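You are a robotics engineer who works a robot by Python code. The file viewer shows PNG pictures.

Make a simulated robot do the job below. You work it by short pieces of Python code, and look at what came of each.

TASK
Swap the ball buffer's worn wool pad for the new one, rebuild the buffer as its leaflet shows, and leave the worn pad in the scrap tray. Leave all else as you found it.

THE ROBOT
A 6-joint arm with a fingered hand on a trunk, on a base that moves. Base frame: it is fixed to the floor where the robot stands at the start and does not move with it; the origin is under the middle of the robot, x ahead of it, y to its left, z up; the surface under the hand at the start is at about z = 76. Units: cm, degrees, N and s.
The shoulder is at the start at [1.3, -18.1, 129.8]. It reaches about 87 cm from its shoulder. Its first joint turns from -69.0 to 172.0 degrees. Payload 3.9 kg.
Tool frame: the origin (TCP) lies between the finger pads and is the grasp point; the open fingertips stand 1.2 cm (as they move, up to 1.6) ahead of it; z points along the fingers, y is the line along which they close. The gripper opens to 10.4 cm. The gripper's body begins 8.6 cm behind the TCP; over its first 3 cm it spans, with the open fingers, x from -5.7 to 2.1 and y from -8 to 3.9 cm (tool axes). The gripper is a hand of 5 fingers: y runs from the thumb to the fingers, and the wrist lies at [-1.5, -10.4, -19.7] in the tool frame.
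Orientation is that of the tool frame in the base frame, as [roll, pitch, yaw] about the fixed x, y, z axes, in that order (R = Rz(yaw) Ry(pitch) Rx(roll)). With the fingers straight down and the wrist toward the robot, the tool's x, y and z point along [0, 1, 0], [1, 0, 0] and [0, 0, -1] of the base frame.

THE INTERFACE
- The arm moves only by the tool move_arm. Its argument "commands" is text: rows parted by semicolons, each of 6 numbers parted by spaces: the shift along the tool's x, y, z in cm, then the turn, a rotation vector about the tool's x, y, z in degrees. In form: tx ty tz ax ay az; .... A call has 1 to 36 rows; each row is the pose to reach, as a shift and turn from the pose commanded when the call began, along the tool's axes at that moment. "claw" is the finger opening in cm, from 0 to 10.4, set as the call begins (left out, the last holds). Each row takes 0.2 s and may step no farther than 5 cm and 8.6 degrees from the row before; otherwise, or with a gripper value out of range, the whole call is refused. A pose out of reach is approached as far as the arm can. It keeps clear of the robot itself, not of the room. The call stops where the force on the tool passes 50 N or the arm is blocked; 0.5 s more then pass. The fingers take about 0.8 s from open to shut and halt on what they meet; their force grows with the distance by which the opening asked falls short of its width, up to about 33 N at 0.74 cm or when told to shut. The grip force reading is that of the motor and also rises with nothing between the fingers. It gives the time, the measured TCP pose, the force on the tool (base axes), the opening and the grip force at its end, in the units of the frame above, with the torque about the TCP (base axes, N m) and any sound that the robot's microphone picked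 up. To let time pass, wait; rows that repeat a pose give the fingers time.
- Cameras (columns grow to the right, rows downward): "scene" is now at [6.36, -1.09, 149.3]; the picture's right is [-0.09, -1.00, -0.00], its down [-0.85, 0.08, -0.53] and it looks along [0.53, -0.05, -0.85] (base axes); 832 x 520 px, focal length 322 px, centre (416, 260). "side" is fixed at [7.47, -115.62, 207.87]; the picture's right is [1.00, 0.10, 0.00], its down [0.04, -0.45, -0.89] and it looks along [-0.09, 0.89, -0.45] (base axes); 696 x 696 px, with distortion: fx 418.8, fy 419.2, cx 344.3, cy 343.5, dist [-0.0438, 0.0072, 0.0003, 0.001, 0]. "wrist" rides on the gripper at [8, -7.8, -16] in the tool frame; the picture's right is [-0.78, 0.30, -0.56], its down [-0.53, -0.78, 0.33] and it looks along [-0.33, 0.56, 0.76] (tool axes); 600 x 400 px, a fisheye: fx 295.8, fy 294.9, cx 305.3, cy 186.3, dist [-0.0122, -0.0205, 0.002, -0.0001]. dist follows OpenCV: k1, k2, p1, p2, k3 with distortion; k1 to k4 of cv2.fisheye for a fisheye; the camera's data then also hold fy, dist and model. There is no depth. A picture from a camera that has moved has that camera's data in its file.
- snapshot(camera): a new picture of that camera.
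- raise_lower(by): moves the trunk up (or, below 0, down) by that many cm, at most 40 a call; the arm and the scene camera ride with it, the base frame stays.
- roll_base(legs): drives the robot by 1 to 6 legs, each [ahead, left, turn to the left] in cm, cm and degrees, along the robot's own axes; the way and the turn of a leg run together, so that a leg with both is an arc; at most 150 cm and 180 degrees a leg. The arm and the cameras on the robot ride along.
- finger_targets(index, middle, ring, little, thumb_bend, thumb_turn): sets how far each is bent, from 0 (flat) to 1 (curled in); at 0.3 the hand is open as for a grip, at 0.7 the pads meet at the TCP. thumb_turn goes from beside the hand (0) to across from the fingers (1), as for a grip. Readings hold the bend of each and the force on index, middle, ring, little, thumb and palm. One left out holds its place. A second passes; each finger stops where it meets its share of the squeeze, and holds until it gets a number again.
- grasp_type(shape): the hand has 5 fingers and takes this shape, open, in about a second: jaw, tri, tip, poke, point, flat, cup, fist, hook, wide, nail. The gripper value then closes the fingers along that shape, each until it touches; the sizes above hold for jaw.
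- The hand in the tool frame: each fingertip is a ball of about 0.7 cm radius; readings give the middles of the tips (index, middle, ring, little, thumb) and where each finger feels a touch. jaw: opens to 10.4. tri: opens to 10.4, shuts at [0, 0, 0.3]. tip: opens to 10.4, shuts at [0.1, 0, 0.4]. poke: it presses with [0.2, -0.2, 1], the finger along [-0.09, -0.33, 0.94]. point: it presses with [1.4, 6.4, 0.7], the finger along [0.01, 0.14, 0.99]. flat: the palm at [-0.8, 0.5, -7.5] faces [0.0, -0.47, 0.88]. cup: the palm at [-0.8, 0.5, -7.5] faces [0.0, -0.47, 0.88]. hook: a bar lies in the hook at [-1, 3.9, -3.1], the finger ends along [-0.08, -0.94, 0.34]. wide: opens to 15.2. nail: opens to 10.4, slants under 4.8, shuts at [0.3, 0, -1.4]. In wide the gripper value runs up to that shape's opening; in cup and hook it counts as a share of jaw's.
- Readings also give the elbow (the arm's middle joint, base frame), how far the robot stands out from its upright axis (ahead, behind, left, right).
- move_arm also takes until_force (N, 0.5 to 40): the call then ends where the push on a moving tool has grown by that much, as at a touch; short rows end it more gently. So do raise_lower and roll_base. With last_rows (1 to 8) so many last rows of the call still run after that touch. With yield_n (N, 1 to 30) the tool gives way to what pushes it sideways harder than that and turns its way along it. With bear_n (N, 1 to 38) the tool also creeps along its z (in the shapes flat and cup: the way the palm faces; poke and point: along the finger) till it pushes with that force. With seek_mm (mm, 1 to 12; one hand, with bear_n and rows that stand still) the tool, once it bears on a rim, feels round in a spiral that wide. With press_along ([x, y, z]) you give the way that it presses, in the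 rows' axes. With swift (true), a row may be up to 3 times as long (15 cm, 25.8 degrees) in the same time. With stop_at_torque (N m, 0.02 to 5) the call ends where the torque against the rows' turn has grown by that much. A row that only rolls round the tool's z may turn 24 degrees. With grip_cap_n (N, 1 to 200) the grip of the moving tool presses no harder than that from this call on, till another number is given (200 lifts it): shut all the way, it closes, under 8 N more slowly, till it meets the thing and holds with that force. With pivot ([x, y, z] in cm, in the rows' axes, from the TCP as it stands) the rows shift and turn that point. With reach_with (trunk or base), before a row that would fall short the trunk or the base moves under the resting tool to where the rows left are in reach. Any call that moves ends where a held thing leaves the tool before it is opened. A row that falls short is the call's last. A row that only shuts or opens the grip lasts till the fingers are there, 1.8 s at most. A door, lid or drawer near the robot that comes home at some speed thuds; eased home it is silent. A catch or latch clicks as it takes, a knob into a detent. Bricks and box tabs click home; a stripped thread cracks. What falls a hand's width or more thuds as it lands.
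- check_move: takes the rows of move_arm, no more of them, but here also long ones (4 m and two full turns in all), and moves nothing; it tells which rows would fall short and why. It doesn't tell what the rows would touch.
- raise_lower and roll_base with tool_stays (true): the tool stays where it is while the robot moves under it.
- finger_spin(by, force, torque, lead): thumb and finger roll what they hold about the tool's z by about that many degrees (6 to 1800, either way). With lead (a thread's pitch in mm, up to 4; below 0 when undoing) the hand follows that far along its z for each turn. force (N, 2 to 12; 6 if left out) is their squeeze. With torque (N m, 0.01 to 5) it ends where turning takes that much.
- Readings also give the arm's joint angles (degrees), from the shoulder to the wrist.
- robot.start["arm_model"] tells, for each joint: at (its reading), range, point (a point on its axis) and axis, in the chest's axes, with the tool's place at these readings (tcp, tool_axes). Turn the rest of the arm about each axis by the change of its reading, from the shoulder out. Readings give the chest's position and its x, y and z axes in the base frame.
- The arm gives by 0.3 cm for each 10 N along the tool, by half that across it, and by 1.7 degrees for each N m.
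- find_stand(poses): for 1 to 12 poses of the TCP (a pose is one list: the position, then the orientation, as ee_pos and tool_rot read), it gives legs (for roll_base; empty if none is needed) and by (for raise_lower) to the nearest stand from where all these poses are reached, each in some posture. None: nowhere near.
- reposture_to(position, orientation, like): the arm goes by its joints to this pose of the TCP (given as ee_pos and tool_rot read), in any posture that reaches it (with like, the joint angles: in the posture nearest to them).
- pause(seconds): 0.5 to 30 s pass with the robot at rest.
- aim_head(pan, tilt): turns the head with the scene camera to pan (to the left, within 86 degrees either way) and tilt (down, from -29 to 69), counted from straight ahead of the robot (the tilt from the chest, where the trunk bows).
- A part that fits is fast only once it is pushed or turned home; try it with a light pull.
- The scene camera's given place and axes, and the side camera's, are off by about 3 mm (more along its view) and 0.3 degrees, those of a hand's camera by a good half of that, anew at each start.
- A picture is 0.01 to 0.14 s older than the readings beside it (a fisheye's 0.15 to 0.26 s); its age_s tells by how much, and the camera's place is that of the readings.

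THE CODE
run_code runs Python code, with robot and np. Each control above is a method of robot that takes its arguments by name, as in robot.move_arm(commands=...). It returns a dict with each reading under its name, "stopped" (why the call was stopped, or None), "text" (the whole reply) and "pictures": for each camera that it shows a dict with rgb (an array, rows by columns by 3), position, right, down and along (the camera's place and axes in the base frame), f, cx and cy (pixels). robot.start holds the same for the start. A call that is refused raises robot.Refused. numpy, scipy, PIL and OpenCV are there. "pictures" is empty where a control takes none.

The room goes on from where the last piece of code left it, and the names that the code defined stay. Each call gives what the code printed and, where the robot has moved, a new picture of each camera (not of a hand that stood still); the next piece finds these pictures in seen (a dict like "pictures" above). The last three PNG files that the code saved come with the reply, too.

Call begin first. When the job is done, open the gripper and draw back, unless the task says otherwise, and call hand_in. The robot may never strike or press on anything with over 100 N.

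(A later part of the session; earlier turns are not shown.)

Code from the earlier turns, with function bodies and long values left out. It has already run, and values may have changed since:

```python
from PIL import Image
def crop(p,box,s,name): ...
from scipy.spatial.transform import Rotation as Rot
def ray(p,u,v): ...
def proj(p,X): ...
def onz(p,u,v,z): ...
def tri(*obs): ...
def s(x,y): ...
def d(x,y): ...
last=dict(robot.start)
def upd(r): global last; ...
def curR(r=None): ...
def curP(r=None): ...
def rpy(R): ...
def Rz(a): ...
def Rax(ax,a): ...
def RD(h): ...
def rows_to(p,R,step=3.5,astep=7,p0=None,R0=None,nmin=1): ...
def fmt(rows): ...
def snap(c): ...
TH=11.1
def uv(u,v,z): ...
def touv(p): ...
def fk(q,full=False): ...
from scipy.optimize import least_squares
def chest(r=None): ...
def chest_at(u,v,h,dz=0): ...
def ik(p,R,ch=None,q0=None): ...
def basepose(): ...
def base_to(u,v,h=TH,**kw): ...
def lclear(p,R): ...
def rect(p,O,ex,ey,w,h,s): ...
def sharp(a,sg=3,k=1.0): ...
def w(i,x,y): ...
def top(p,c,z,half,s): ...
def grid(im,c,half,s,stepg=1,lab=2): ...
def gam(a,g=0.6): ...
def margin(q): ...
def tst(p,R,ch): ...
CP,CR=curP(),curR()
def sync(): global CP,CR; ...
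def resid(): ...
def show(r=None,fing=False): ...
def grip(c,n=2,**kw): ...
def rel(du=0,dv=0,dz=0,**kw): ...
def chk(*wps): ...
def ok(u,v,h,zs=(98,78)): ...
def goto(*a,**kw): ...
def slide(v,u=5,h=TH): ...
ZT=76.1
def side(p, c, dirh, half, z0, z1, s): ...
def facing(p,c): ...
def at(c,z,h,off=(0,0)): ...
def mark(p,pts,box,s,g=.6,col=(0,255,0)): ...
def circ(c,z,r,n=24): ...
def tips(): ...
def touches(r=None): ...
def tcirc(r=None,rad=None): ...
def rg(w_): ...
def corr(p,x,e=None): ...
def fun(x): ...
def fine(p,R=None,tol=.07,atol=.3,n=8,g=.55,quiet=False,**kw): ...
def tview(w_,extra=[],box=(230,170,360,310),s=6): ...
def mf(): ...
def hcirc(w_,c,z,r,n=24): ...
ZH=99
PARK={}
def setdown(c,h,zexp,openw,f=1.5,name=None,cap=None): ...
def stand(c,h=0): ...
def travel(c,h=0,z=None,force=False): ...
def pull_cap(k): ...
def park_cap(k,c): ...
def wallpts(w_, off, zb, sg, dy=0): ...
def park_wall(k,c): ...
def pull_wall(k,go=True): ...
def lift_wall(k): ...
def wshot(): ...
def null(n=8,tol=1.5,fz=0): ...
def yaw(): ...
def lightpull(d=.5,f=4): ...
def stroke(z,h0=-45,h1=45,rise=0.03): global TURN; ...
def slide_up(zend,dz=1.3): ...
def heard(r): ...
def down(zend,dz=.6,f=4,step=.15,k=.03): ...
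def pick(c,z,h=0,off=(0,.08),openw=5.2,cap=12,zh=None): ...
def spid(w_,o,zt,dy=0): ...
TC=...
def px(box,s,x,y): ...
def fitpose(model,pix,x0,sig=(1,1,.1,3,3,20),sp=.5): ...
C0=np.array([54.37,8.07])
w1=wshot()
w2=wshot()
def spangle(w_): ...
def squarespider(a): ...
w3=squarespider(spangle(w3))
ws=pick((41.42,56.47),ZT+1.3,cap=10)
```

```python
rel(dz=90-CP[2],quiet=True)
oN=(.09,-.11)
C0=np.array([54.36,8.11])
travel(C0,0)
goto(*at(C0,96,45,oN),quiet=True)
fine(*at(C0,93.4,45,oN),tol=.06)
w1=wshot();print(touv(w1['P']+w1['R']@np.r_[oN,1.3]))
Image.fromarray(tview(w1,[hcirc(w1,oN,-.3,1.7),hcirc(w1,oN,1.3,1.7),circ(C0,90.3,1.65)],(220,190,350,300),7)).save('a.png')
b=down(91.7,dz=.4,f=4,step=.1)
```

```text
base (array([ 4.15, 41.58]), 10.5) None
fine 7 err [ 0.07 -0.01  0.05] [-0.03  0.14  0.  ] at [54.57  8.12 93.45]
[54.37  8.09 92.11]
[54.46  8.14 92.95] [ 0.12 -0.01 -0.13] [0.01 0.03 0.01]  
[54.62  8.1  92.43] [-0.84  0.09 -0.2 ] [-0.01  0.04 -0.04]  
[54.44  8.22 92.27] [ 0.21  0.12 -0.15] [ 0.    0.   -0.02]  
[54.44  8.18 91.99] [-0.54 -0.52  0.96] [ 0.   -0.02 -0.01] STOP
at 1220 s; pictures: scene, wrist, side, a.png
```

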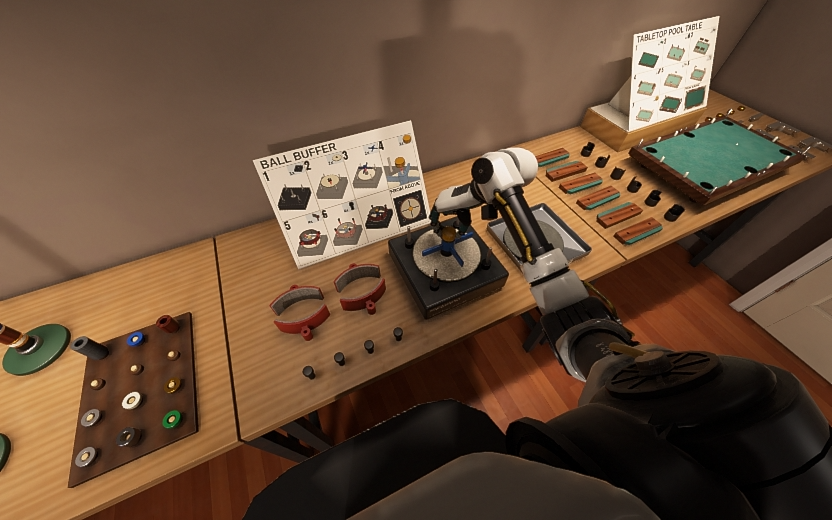

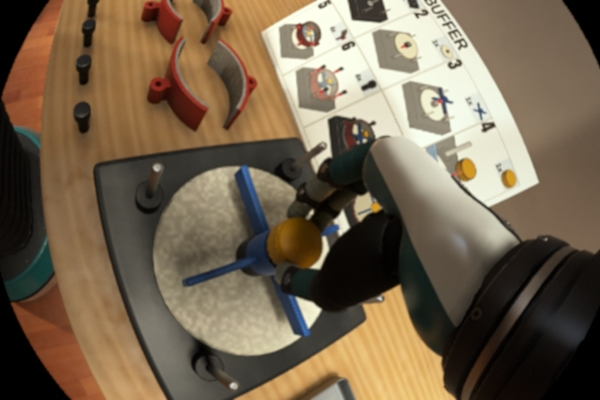

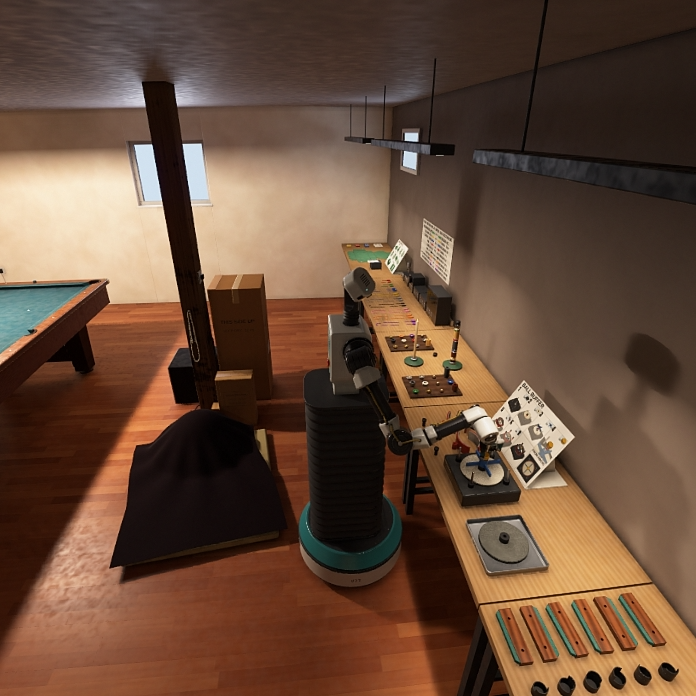

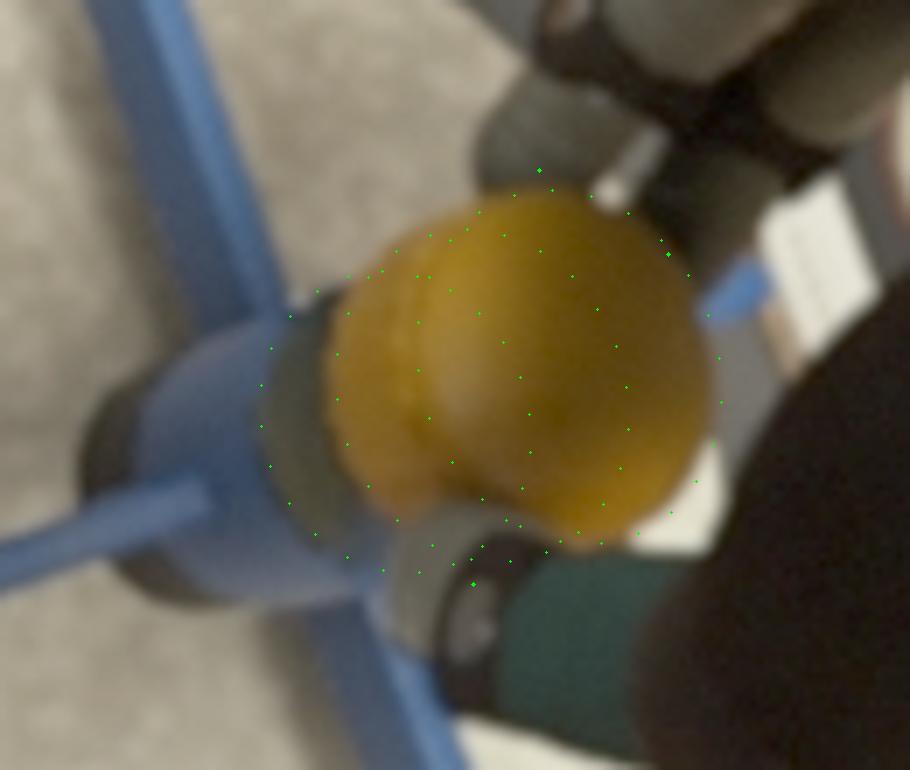

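```python
def turn(h1,off,dz=0,tq=.2,astep=4):
    R1=RD(TH+h1);o=np.r_[off,0]
    r=goto(CP+CR@o-R1@o+[0,0,dz],R1,astep=astep,stop_at_torque=tq,quiet=True)
    return r
rel(dz=-.15,hold=1);print(mf())
TI=0
for h1 in(15,-15,-45):
    h0=yaw();r=turn(h1,(.14,-.1),dz=-.015);st=r['stopped'];hh=heard(r);F=mf();TI+=h0-yaw()
    print(round(TI),touv(curP()),F,last['ft_torque'],st,hh)
    if st: break
    rel(du=F[0]*.02,dv=F[1]*.02,dz=(F[2]-3)*.03,quiet=True)
free=lightpull(.5,4)
w1=wshot()
Image.fromarray(tview(w1,[circ(C0,92.3,1.7),circ(C0,90.7,1.7)],(220,190,350,300),6)).save('a.png')
```

```text
t 1220.3 uvz [54.44  8.16 91.97] yaw 45.0 res [ 0.   -0.04  0.12] [ 0.  -0.1 -0. ] F [0.2 0.5 3. ] T [0.01, -0.02, -0.01] gap 2.54 gf 10.3 
    touch: [[0.59, 1.44, 0.37], [-0.58, 1.41, 0.42], -, -, [0.0, -1.79, 0.27]]
[-0.14  0.86  2.97]
30 [54.32  8.11 92.01] [-0.65  0.1   3.48] [-0.03, -0.04, -0.01] None []
60 [54.33  8.01 92.03] [ 0.18 -1.42  2.4 ] [0.0, -0.04, 0.01] None []
90 [54.35  8.02 92.06] [ 0.87 -1.57  2.38] [-0.02, -0.06, 0.06] None []
  pull: dz 0.02 [-1.18 -0.52 -1.87] stopped []
at 1233 s; pictures: scene, wrist, side, a.png
```

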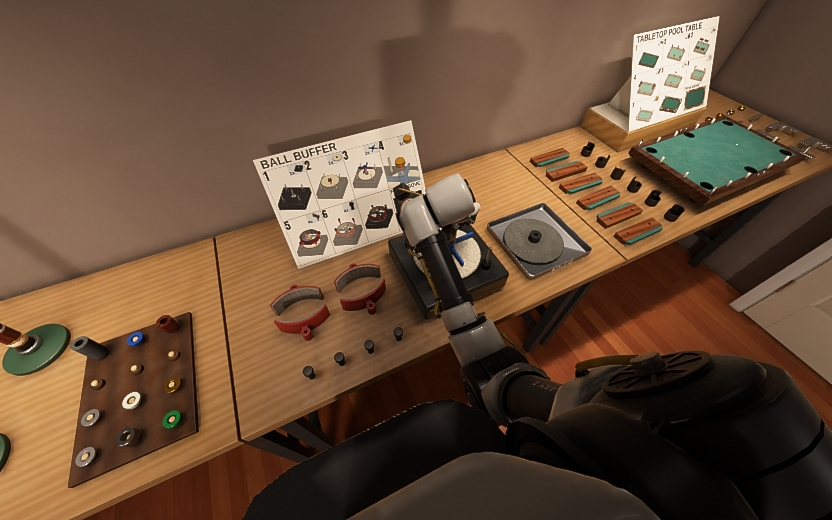

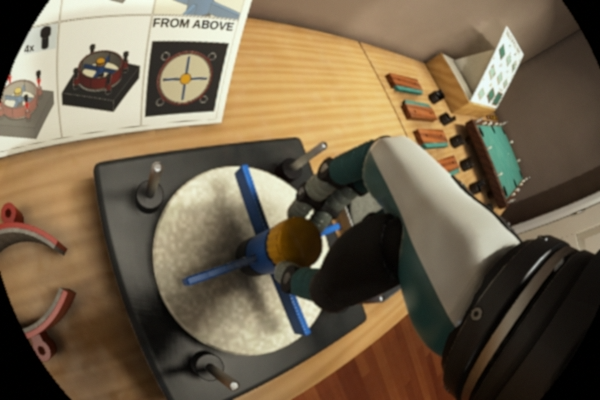

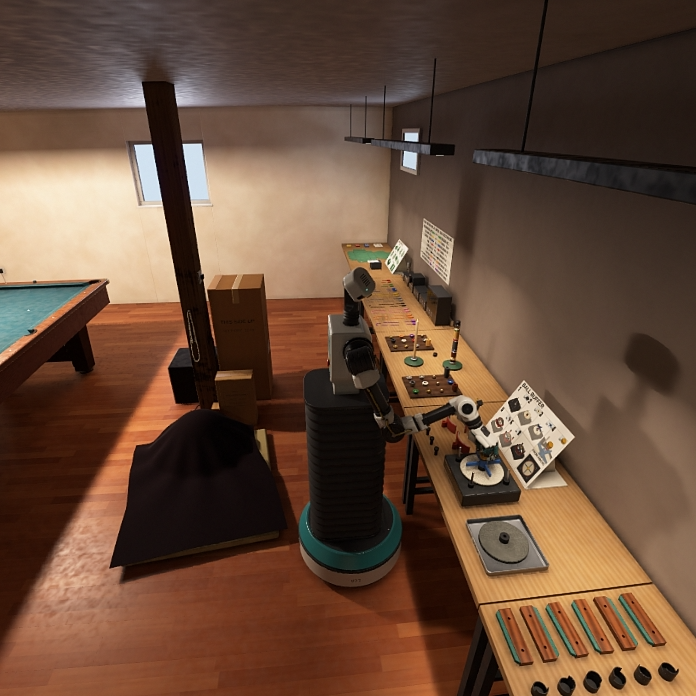

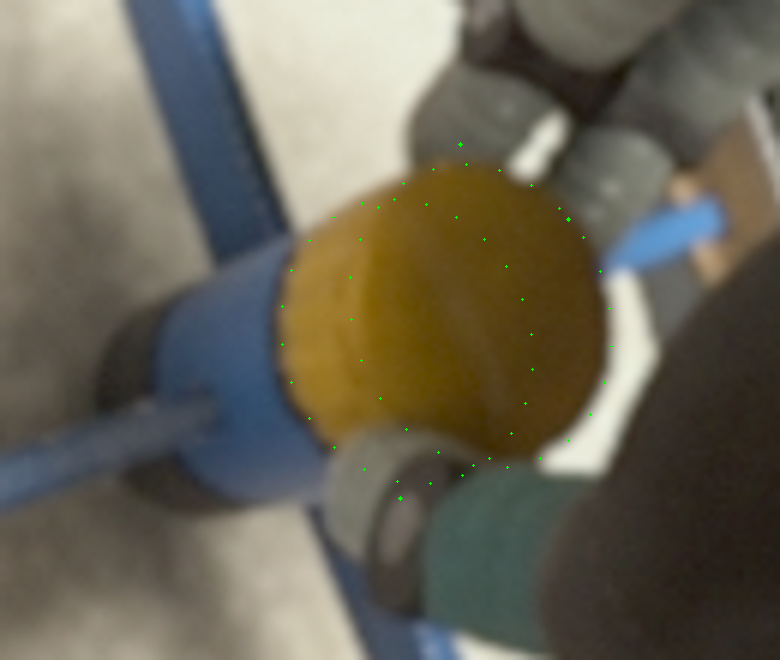

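```python
def stroke_in(cap=10,tq=.12,h0=45,h1=-45):
    global TI
    z=max(91.35,91.9-TI/360*.125)
    grip(4.8,n=3,quiet=True)
    goto(*at(C0,z,h0,(0,.08)),quiet=True)
    fine(*at(C0,z,h0,(0,.08)),tol=.1,atol=.6,n=4,quiet=True)
    grip(0,n=6,grip_cap_n=cap,quiet=True)
    F0=mf();a0=yaw()
    r=turn(h1,(0,.08),dz=-.06,tq=tq,astep=4);st=r['stopped'];hh=heard(r)
    F=mf();TI+=a0-yaw()
    print('turn',round(TI),'z %.2f'%curP()[2],F0,F,last['ft_torque'],st,hh)
    return st
for i in range(9):
    if stroke_in(): break
w1=wshot();zz=.5-TI/360*.125
Image.fromarray(tview(w1,[circ(C0,91.8+zz,1.7),circ(C0,90.2+zz,1.7)],(220,190,350,300),6)).save('a.png')
```

```text
turn 180 z 91.87 [-0.41  0.07  0.16] [ 0.37 -2.83 -0.6 ] [-0.03, -0.01, 0.04] None []
turn 270 z 91.79 [ 1.73  1.16 -0.41] [ 0.36 -4.2   0.68] [-0.03, 0.01, 0.05] None []
turn 360 z 91.73 [2.17 1.39 0.08] [3.71 0.04 0.08] [0.02, -0.02, 0.04] None []
turn 450 z 91.81 [1.02 1.11 0.39] [-0.78 -1.92  0.08] [-0.04, 0.0, 0.02] None []
turn 540 z 91.59 [0.48 1.78 0.25] [-0.61 -3.71  0.18] [-0.01, 0.0, 0.02] None []
turn 630 z 91.55 [1.19 2.5  0.11] [ 1.81 -2.7   0.07] [-0.02, -0.05, 0.04] None []
turn 720 z 91.68 [ 1.86  1.55 -0.05] [ 1.33 -2.44  1.09] [0.0, -0.01, 0.01] None []
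turn 810 z 91.57 [0.88 2.34 0.23] [ 1.08 -2.8   0.96] [0.0, 0.01, 0.04] None []
turn 900 z 91.58 [ 0.6   2.34 -0.04] [ 0.98 -4.66 -0.22] [-0.02, 0.0, 0.05] None []
at 1369 s; pictures: scene, wrist, side, a.png
```

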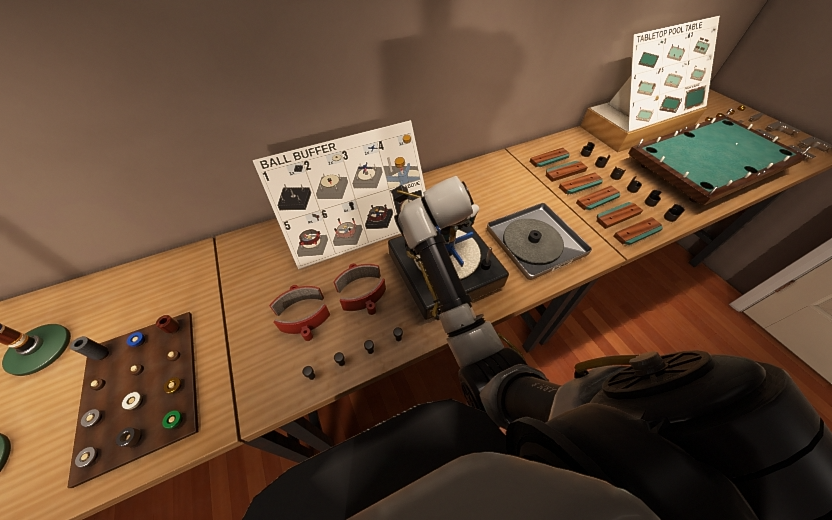

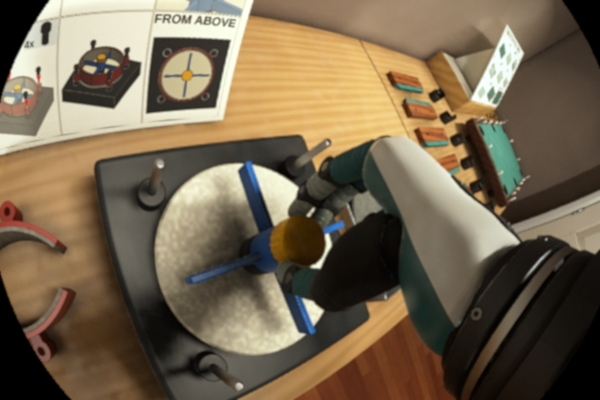

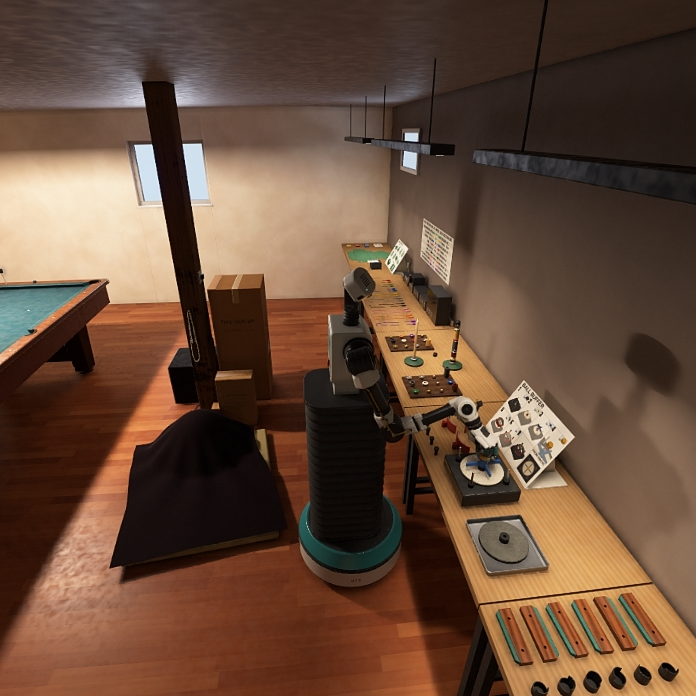

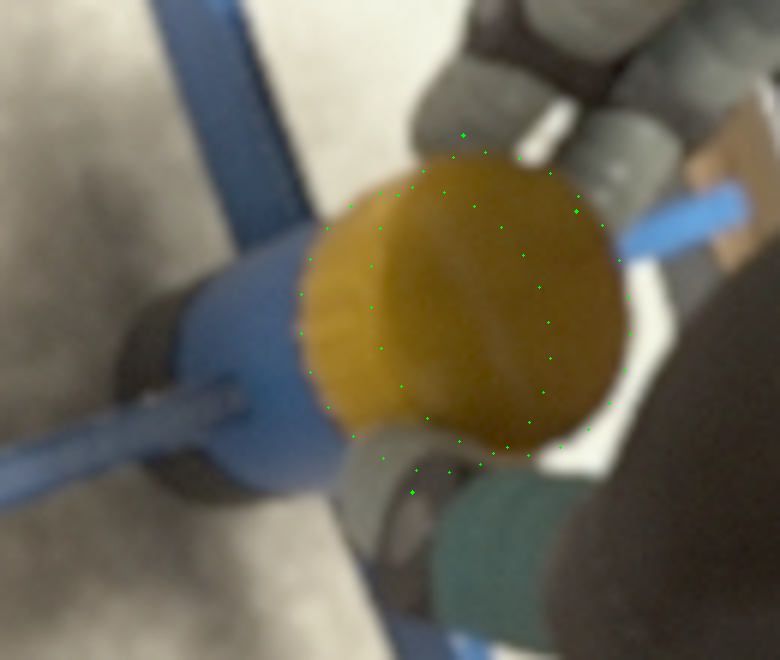

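```python
for i in range(9):
    if stroke_in(cap=14): break
w1=wshot()
Image.fromarray(tview(w1,[circ(C0,91.8,1.7),circ(C0,90.2,1.7)],(220,190,350,300),6)).save('a.png')
print(yaw())
```

```text
turn 991 z 91.58 [ 1.57  1.18 -0.04] [ 2.87 -2.57  0.48] [-0.02, -0.01, 0.04] None []
turn 1081 z 91.56 [-0.69  0.58 -0.31] [ 1.57 -2.55 -0.02] [-0.03, -0.02, -0.02] None []
turn 1171 z 91.59 [-0.27  2.68  0.16] [ 0.16 -4.82 -0.05] [-0.03, -0.06, 0.05] None []
turn 1261 z 91.48 [ 1.08  1.18 -0.26] [ 3.16 -1.44  0.02] [-0.02, -0.01, 0.03] None []
turn 1351 z 91.53 [-0.37 -0.01 -0.37] [-0.17 -0.68  1.44] [-0.02, 0.02, 0.01] None []
turn 1434 z 91.47 [0.94 1.42 0.3 ] [ 0.59 -0.93 -0.01] [-0.01, -0.02, 0.17] stopped in row 22: the torque grew by the amount asked; the commanded pose is now the measured one []
-38.7
at 1458 s; pictures: scene, wrist, side, a.png
```

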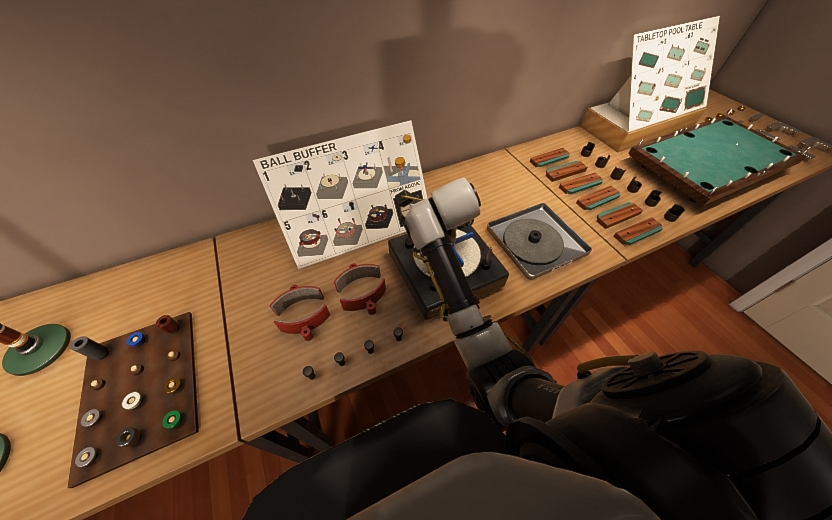

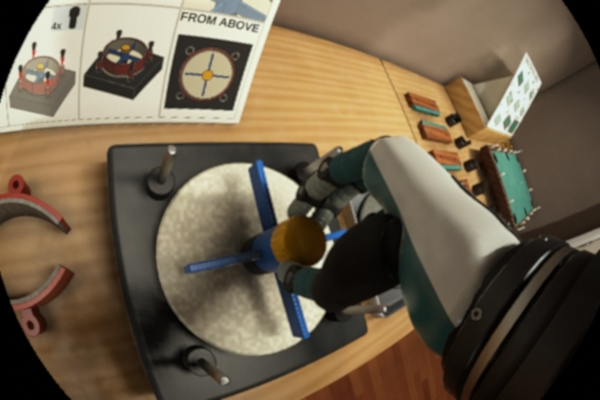

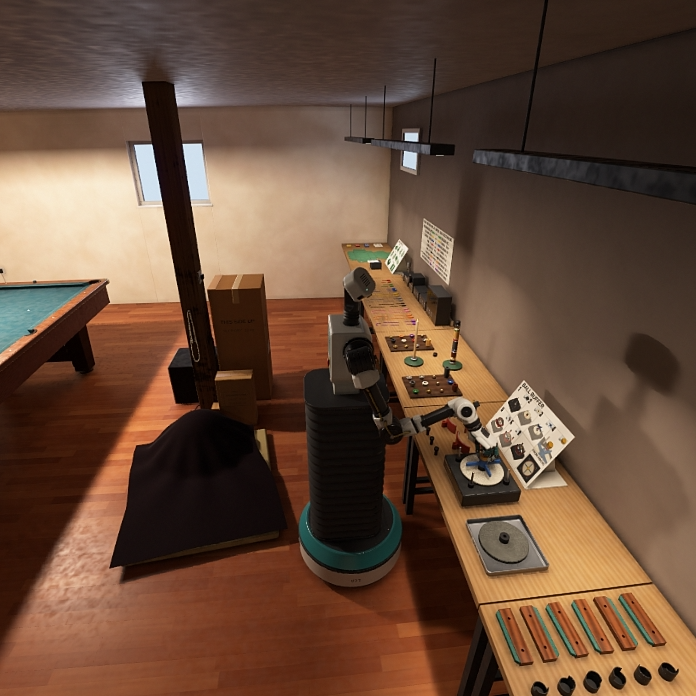

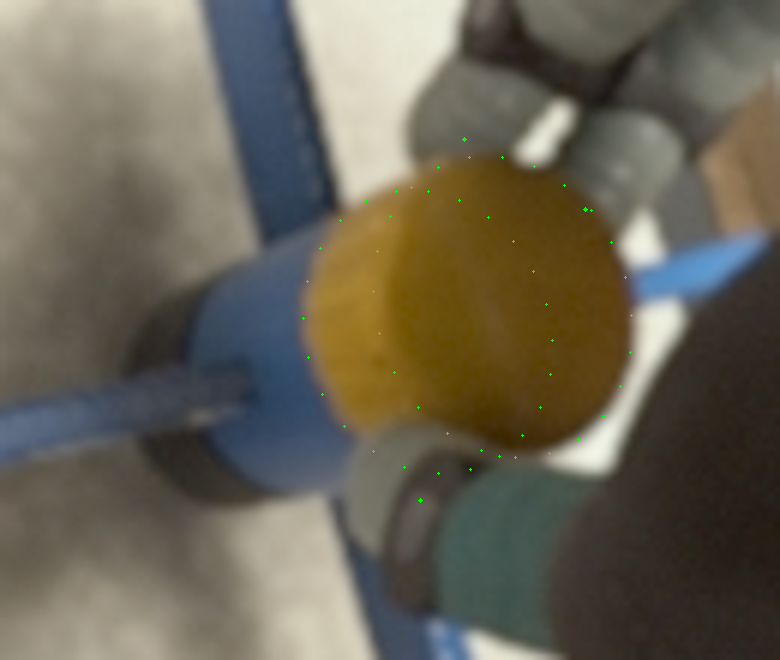

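```python
grip(4.8,n=3,quiet=True)
goto(*at(C0,91.3,25,(0,.08)),quiet=True)
fine(*at(C0,91.3,25,(0,.08)),tol=.08,atol=.6,n=6)
grip(0,n=8,grip_cap_n=28,quiet=True);print(null(4,2))
ts=[]
for i in range(25):
    r=goto(CP,Rz(-2)@CR,hold=1,quiet=True);hh=heard(r)
    tz=np.mean([r['ft_torque'][2]]+[upd(robot.pause(seconds=.5))['ft_torque'][2] for _ in range(2)])
    print('yaw %.1f'%yaw(),'Tz %.3f'%tz,touv(np.array(last['mean force'])),hh,np.array(last['fingertips'])[[0,1,4],0])
    if tz>.38 or hh: break
```

```text
fine 2 err [-0.07  0.02  0.02] [-0.14  0.02 -0.3 ] at [54.22  8.09 91.32]
[1.65 0.41 0.32]
yaw 23.1 Tz 0.140 [-0.83  2.9   0.22] [] [ 0.81 -1.06 -0.28]
yaw 21.2 Tz 0.173 [-0.94  3.64 -0.04] [] [ 0.81 -1.06 -0.28]
yaw 19.6 Tz 0.210 [ 0.77  2.8  -0.4 ] [] [ 0.81 -1.06 -0.09]
yaw 17.6 Tz 0.230 [ 0.78  2.38 -0.11] [] [ 0.81 -1.06 -0.09]
yaw 15.3 Tz 0.240 [ 0.84  2.83 -0.15] [] [ 0.81 -1.06 -0.09]
yaw 13.3 Tz 0.260 [-0.62  3.28  0.19] [] [ 0.81 -1.06 -0.18]
yaw 11.1 Tz 0.233 [1.35 2.6  0.14] [] [ 0.87 -0.69 -0.09]
yaw 9.6 Tz 0.240 [2.12 2.11 0.12] [] [ 0.87 -0.69 -0.13]
yaw 7.5 Tz 0.300 [ 3.37 -0.76 -0.08] [] [ 0.87 -0.69 -0.13]
yaw 5.6 Tz 0.307 [ 1.24 -0.88  0.18] [] [ 0.87 -0.69  0.09]
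yaw 3.5 Tz 0.337 [ 2.38 -2.12  0.01] [] [ 0.87 -0.69  0.09]
yaw 1.4 Tz 0.377 [ 3.18 -0.76 -0.18] [] [ 0.87 -0.69  0.  ]
yaw -0.3 Tz 0.423 [ 3.06 -0.54  0.11] [] [ 0.87 -0.7   0.  ]
at 1488 s; pictures: scene, wrist, side
```

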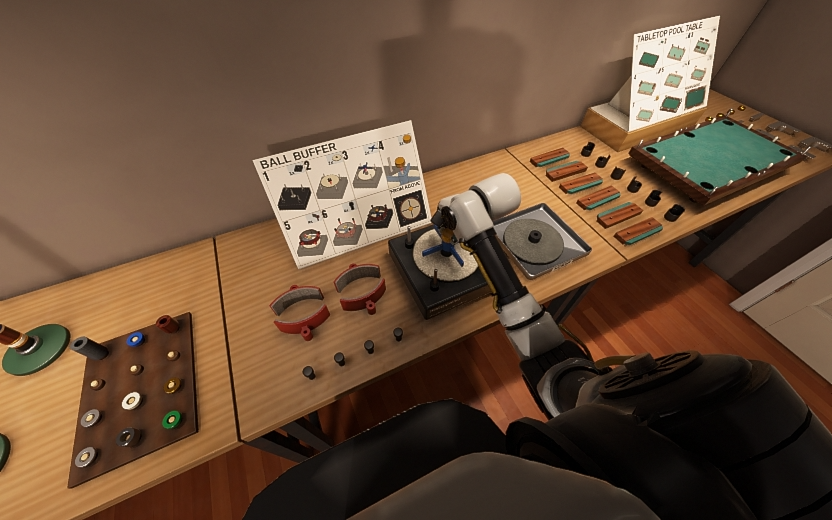

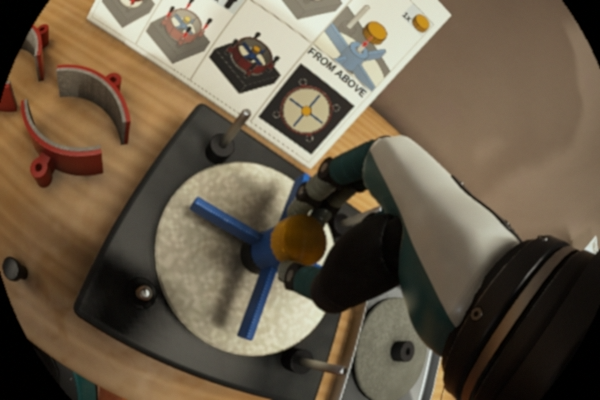

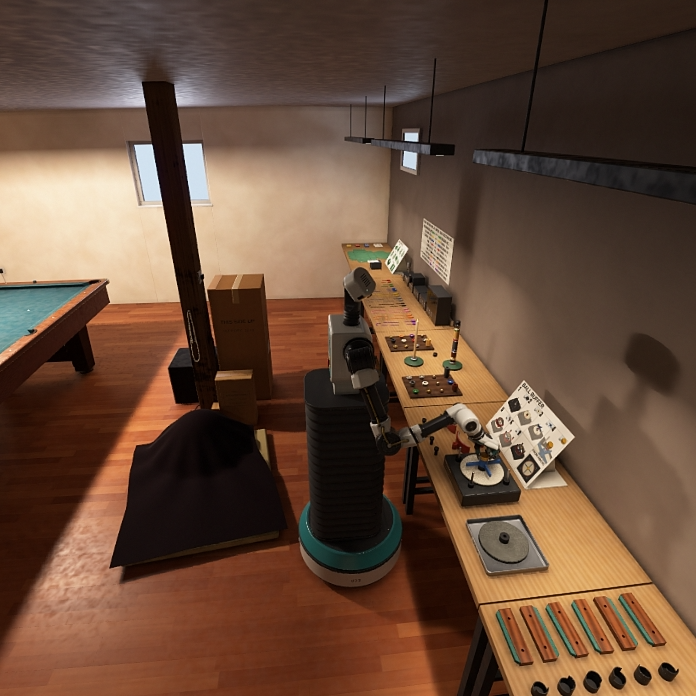

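```python
goto(CP,Rz(4)@CR,astep=2,quiet=True)
grip(5.2,n=4,quiet=True)
rel(dz=94-CP[2],step=.6,until_force=4,quiet=True)
rel(dz=98-CP[2],quiet=True)
goto(*at(C0+[7,-8],98,0),quiet=True)
w3=wshot();print(spangle(w3))
Image.fromarray(grid(gam(top(w3,C0,90.3,10,45)),C0,10,45)).save('a.png')
def wp(r,a,z,sg): a=np.radians(a);return (r*np.sin(a),sg*(10.37-r*np.cos(a)),z)
AE=44.7;RO=8.8;RI=7.87
mF=[(0,0,0),wp(RO,AE,-2,1),wp(RO,AE,3,1),wp(RI,AE,-2,1)]
mB=[(0,0,0),wp(RO,AE,-2,-1),wp(RI,AE,-2,-1),wp(RI,AE,3,-1),wp(RI,-AE,3,-1),wp(RI,-AE,-2,-1)]
bx=(190,120)
CL={'FL':[(452,522),(250,84),(139,209),(293,72)],'FR':[(436,518),(291,51),(175,178),(336,46)],
'BL':[(479,441),(77,434),(95,499),(14,545),(549,812),(736,821)],'BR':[(485,442),(82,432),(100,499),(14,545),(550,815),(741,826)]}
PW={}
for k in CL:
    x_=PARK['w'+k]['w'];z0=x_['P'][2]-(ZT+3)
    x=fitpose(mF if k[0]=='F' else mB,[px(bx,4,*q) for q in CL[k]],[0,0,z0,0,0,0],sig=(1,1,.05,.4,.4,20))
    PW[k]=(touv(x_['P']+x_['R']@x[:3])[:2],rpy(x_['R'])[2]-90-TH-x[5]);print(k,PW[k])
```

```text
0.7541707713316649
fit [-0.11 -0.76 -0.56 -0.21 -0.62 -5.73] sd [0.03 0.04 0.04 0.35 0.3  0.41] res [ 0.9  0.9 -0.9 -0.8 -0.9  0.3  1.2 -0.6]
FL (array([51.44, 31.  ]), np.float64(6.029254732239156))
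fit [ 0.28 -0.9  -0.69 -0.18 -0.7   3.71] sd [0.03 0.04 0.04 0.35 0.3  0.41] res [ 0.5  0.8 -0.6 -1.1 -0.9  0.3  1.2 -0.1]
FR (array([51.31, 47.2 ]), np.float64(-3.914683120747781))
fit [-0.01  0.87 -0.7  -0.54 -0.78  0.87] sd [0.02 0.02 0.04 0.24 0.23 0.16] res [ 1.4 -1.4 -0.4 -1.3  0.7  0.9 -0.2  1.6 -1.   0.6 -0.7 -0.3]
BL (array([64.84, 31.06]), np.float64(-0.6739397398153559))
fit [-0.05  0.83 -0.8  -0.44 -0.54  1.2 ] sd [0.02 0.02 0.04 0.24 0.22 0.16] res [ 1.1 -1.2 -0.4 -1.1  0.6  0.7  0.2  1.5 -0.8  0.8 -1.  -0.5]
BR (array([64.78, 47.08]), np.float64(-1.200614125619426))
at 1495 s; pictures: scene, wrist, side, a.png
```

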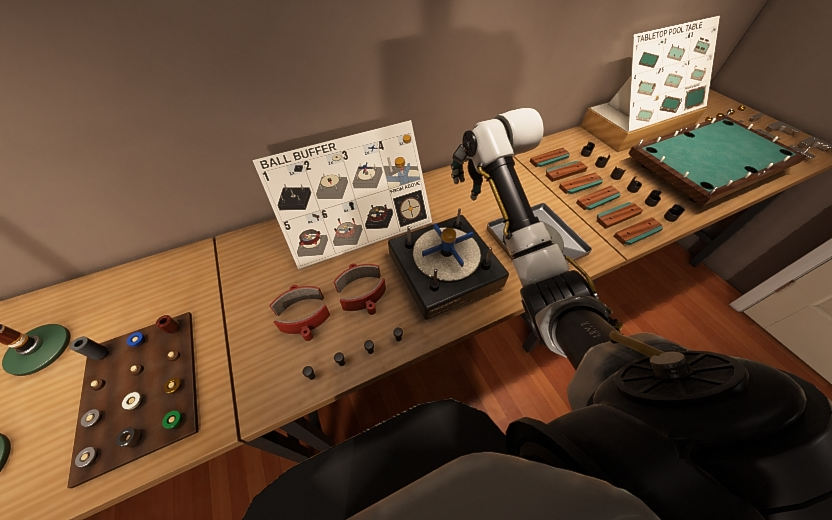

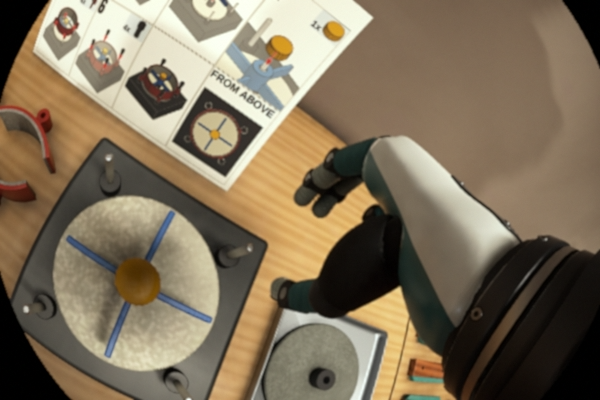

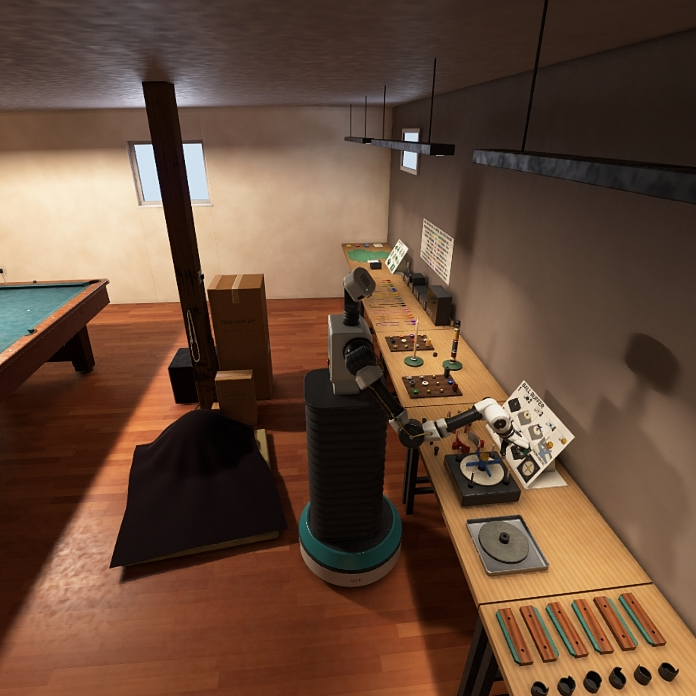

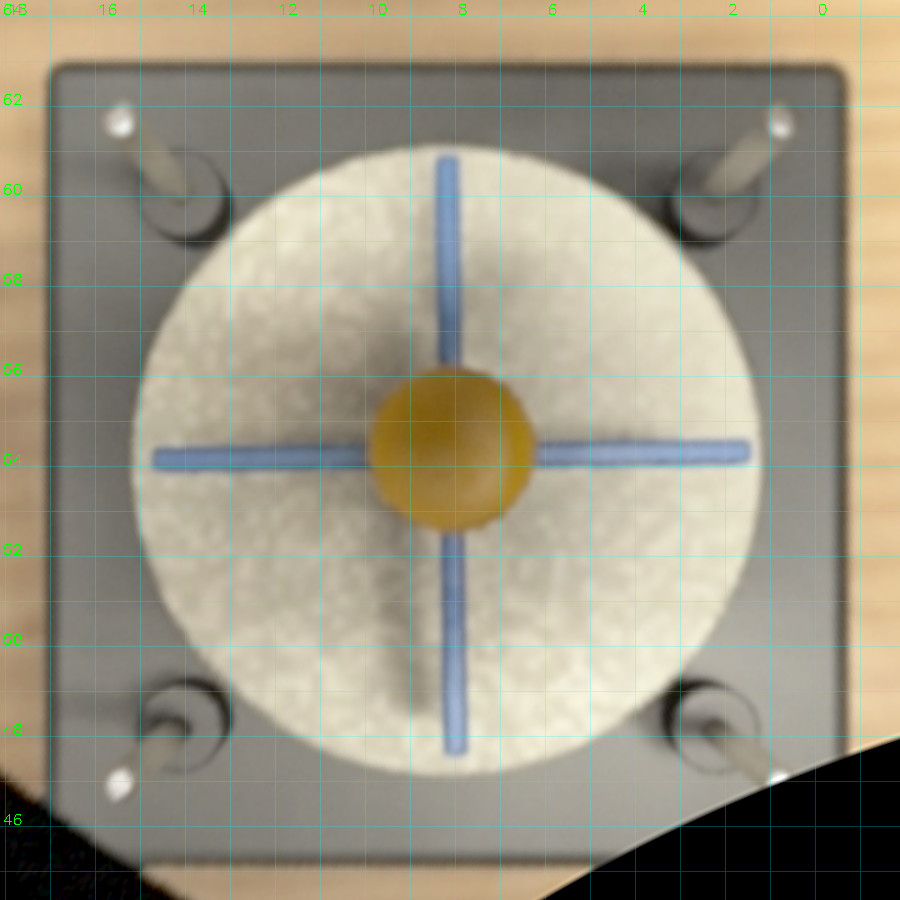

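```python
def wmodel(d,front):
    RO,RI,zt,zb,AE=d
    if front: return np.array([(0,0,0),wp(RO,AE,zt,1),wp(RO,AE,zb,1),wp(RI,AE,zt,1)])
    return np.array([(0,0,0),wp(RO,AE,zt,-1),wp(RI,AE,zt,-1),wp(RI,AE,zb,-1),wp(RI,-AE,zb,-1),wp(RI,-AE,zt,-1)])
d0=np.array([8.8,7.87,-2,3,44.7])
def f(x):
    r=[(x[:5]-d0)/[.2,.2,.2,.1,.3]]
    for i,k in enumerate(CL):
        x_=PARK['w'+k]['w'];a=x[5+4*i:9+4*i]
        X=wmodel(x[:5],k[0]=='F')@Rz(a[3]).T+a[:3]
        r.append(((proj(TC,X)-np.array([px(bx,4,*q) for q in CL[k]]))/.5).ravel());r.append([(a[2]+x[3]-(x_['P'][2]-ZT))/.07])
    return np.concatenate(r)
s_=least_squares(f,np.r_[d0,np.tile([0,0,-.7,0],4)]);WD=s_.x[:5];print(WD,s_.x[5:].reshape(4,4),np.sqrt(np.mean(s_.fun**2))*.5)
for i,k in enumerate(CL):
    x_=PARK['w'+k]['w'];a=s_.x[5+4*i:9+4*i]
    PW[k]=(touv(x_['P']+x_['R']@a[:3])[:2],rpy(x_['R'])[2]-90-TH-a[3]);print(k,PW[k])
def wdraw(w_,x,front):
    sg=1 if front else -1;RO,RI,zt,zb,AE=WD;A=Rot.from_rotvec(np.radians(x[3:])).as_matrix();out=[]
    for r,z in ((RO,zt),(RI,zt),((RO,zb) if front else (RI,zb))):
        out.append(np.array([wp(r,a,z,sg) for a in np.linspace(-AE,AE,25)]))
    t=np.arange(16)*np.pi/8
    out.append(np.c_[.43*np.cos(t),.43*np.sin(t),0*t])
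    return [w_['P']+(o@A.T+x[:3])@w_['R'].T for o in out]
WOFF={'FL':(0,-.8),'FR':(0,-.8),'BL':(0,.8),'BR':(0,.8)}
BW=(180,120,410,340)
def pick_wall(k):
    global ws
    ws=pick(PW[k][0],ZT+2.3,h=PW[k][1],off=WOFF[k],openw=5.6,cap=12,zh=ZT+6.8)
    x=np.r_[WOFF[k],2.3-WD[3],0,0,0]
    Image.fromarray(mark(ws[1],wdraw(ws[1],x,k[0]=='F'),BW,3)).save('b.png')
    Image.fromarray(mark(ws[3],wdraw(ws[3],x,k[0]=='F'),BW,6)).save('a.png')
pick_wall('BL')
```

```text
[ 8.82  8.02 -2.01  2.84 44.47] [[-0.13 -0.7  -0.45 -5.69]
 [ 0.24 -0.83 -0.57  3.68]
 [-0.02  0.77 -0.6   0.71]
 [-0.07  0.74 -0.69  1.09]] 0.451450626812444
FL (array([51.51, 30.98]), np.float64(5.993972120903745))
FR (array([51.38, 47.17]), np.float64(-3.878833104762061))
BL (array([64.74, 31.05]), np.float64(-0.5080545320369825))
BR (array([64.69, 47.06]), np.float64(-1.0935729412477289))
base (array([ 5.86, 65.32]), 10.4) None
fine 1 err [-0.06 -0.02  0.05] [-0.21  0.06 -0.09] at [63.88 31.04 82.95]
fine 0 err [ 0.02 -0.01 -0.04] [-0.12  0.08 -0.09] at [63.96 31.05 78.36]
t 1508.4 uvz [63.93 31.09 78.31] yaw -0.6 res [-0.22 -0.02 -0.04] [-0.2  0.1 -0.1] F [-0.4  1.1  0.1] T [-0.04, -0.01, -0.02] gap 2.64 gf 8.9 
    mean force: [0.07, 0.07, 0.08]
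    finger forces: [4.2, 5.1, 0.0, 0.1, 8.9, 0.0]
    fingertips: [[0.9, 1.76, 0.43], [-0.8, 1.94, 0.44], [-2.51, -0.7, -6.42], [-3.64, -0.78, -6.83], [0.08, -2.43, 0.32]]
    touch: [[0.74, 1.37, 0.46], [-0.59, 1.48, 0.45], -, -, [0.0, -1.79, 0.33]]
[ 0.04 -0.1  -0.13]
t 1511.6 uvz [64.12 31.07 81.29] yaw -0.6 res [-0.03 -0.05 -0.06] [-0.2  0.1 -0.1] F [-0.3  0.6 -0.3] T [-0.02, -0.03, 0.0] gap 2.53 gf 12.1 
    finger forces: [5.0, 6.3, 0.0, 0.0, 11.3, 0.0]
    fingertips: [[0.9, 1.76, 0.43], [-0.85, 1.87, 0.43], [-2.51, -0.46, -6.65], [-3.66, -0.48, -7.0], [0.08, -2.33, 0.27]]
    touch: [[0.66, 1.42, 0.31], [-0.62, 1.57, 0.39], -, -, [-0.01, -1.79, 0.29]]
[-0.49  0.29 -0.42]
grasp z 78.33027171783962
at 1513 s; pictures: scene, wrist, side, b.png, a.png
```

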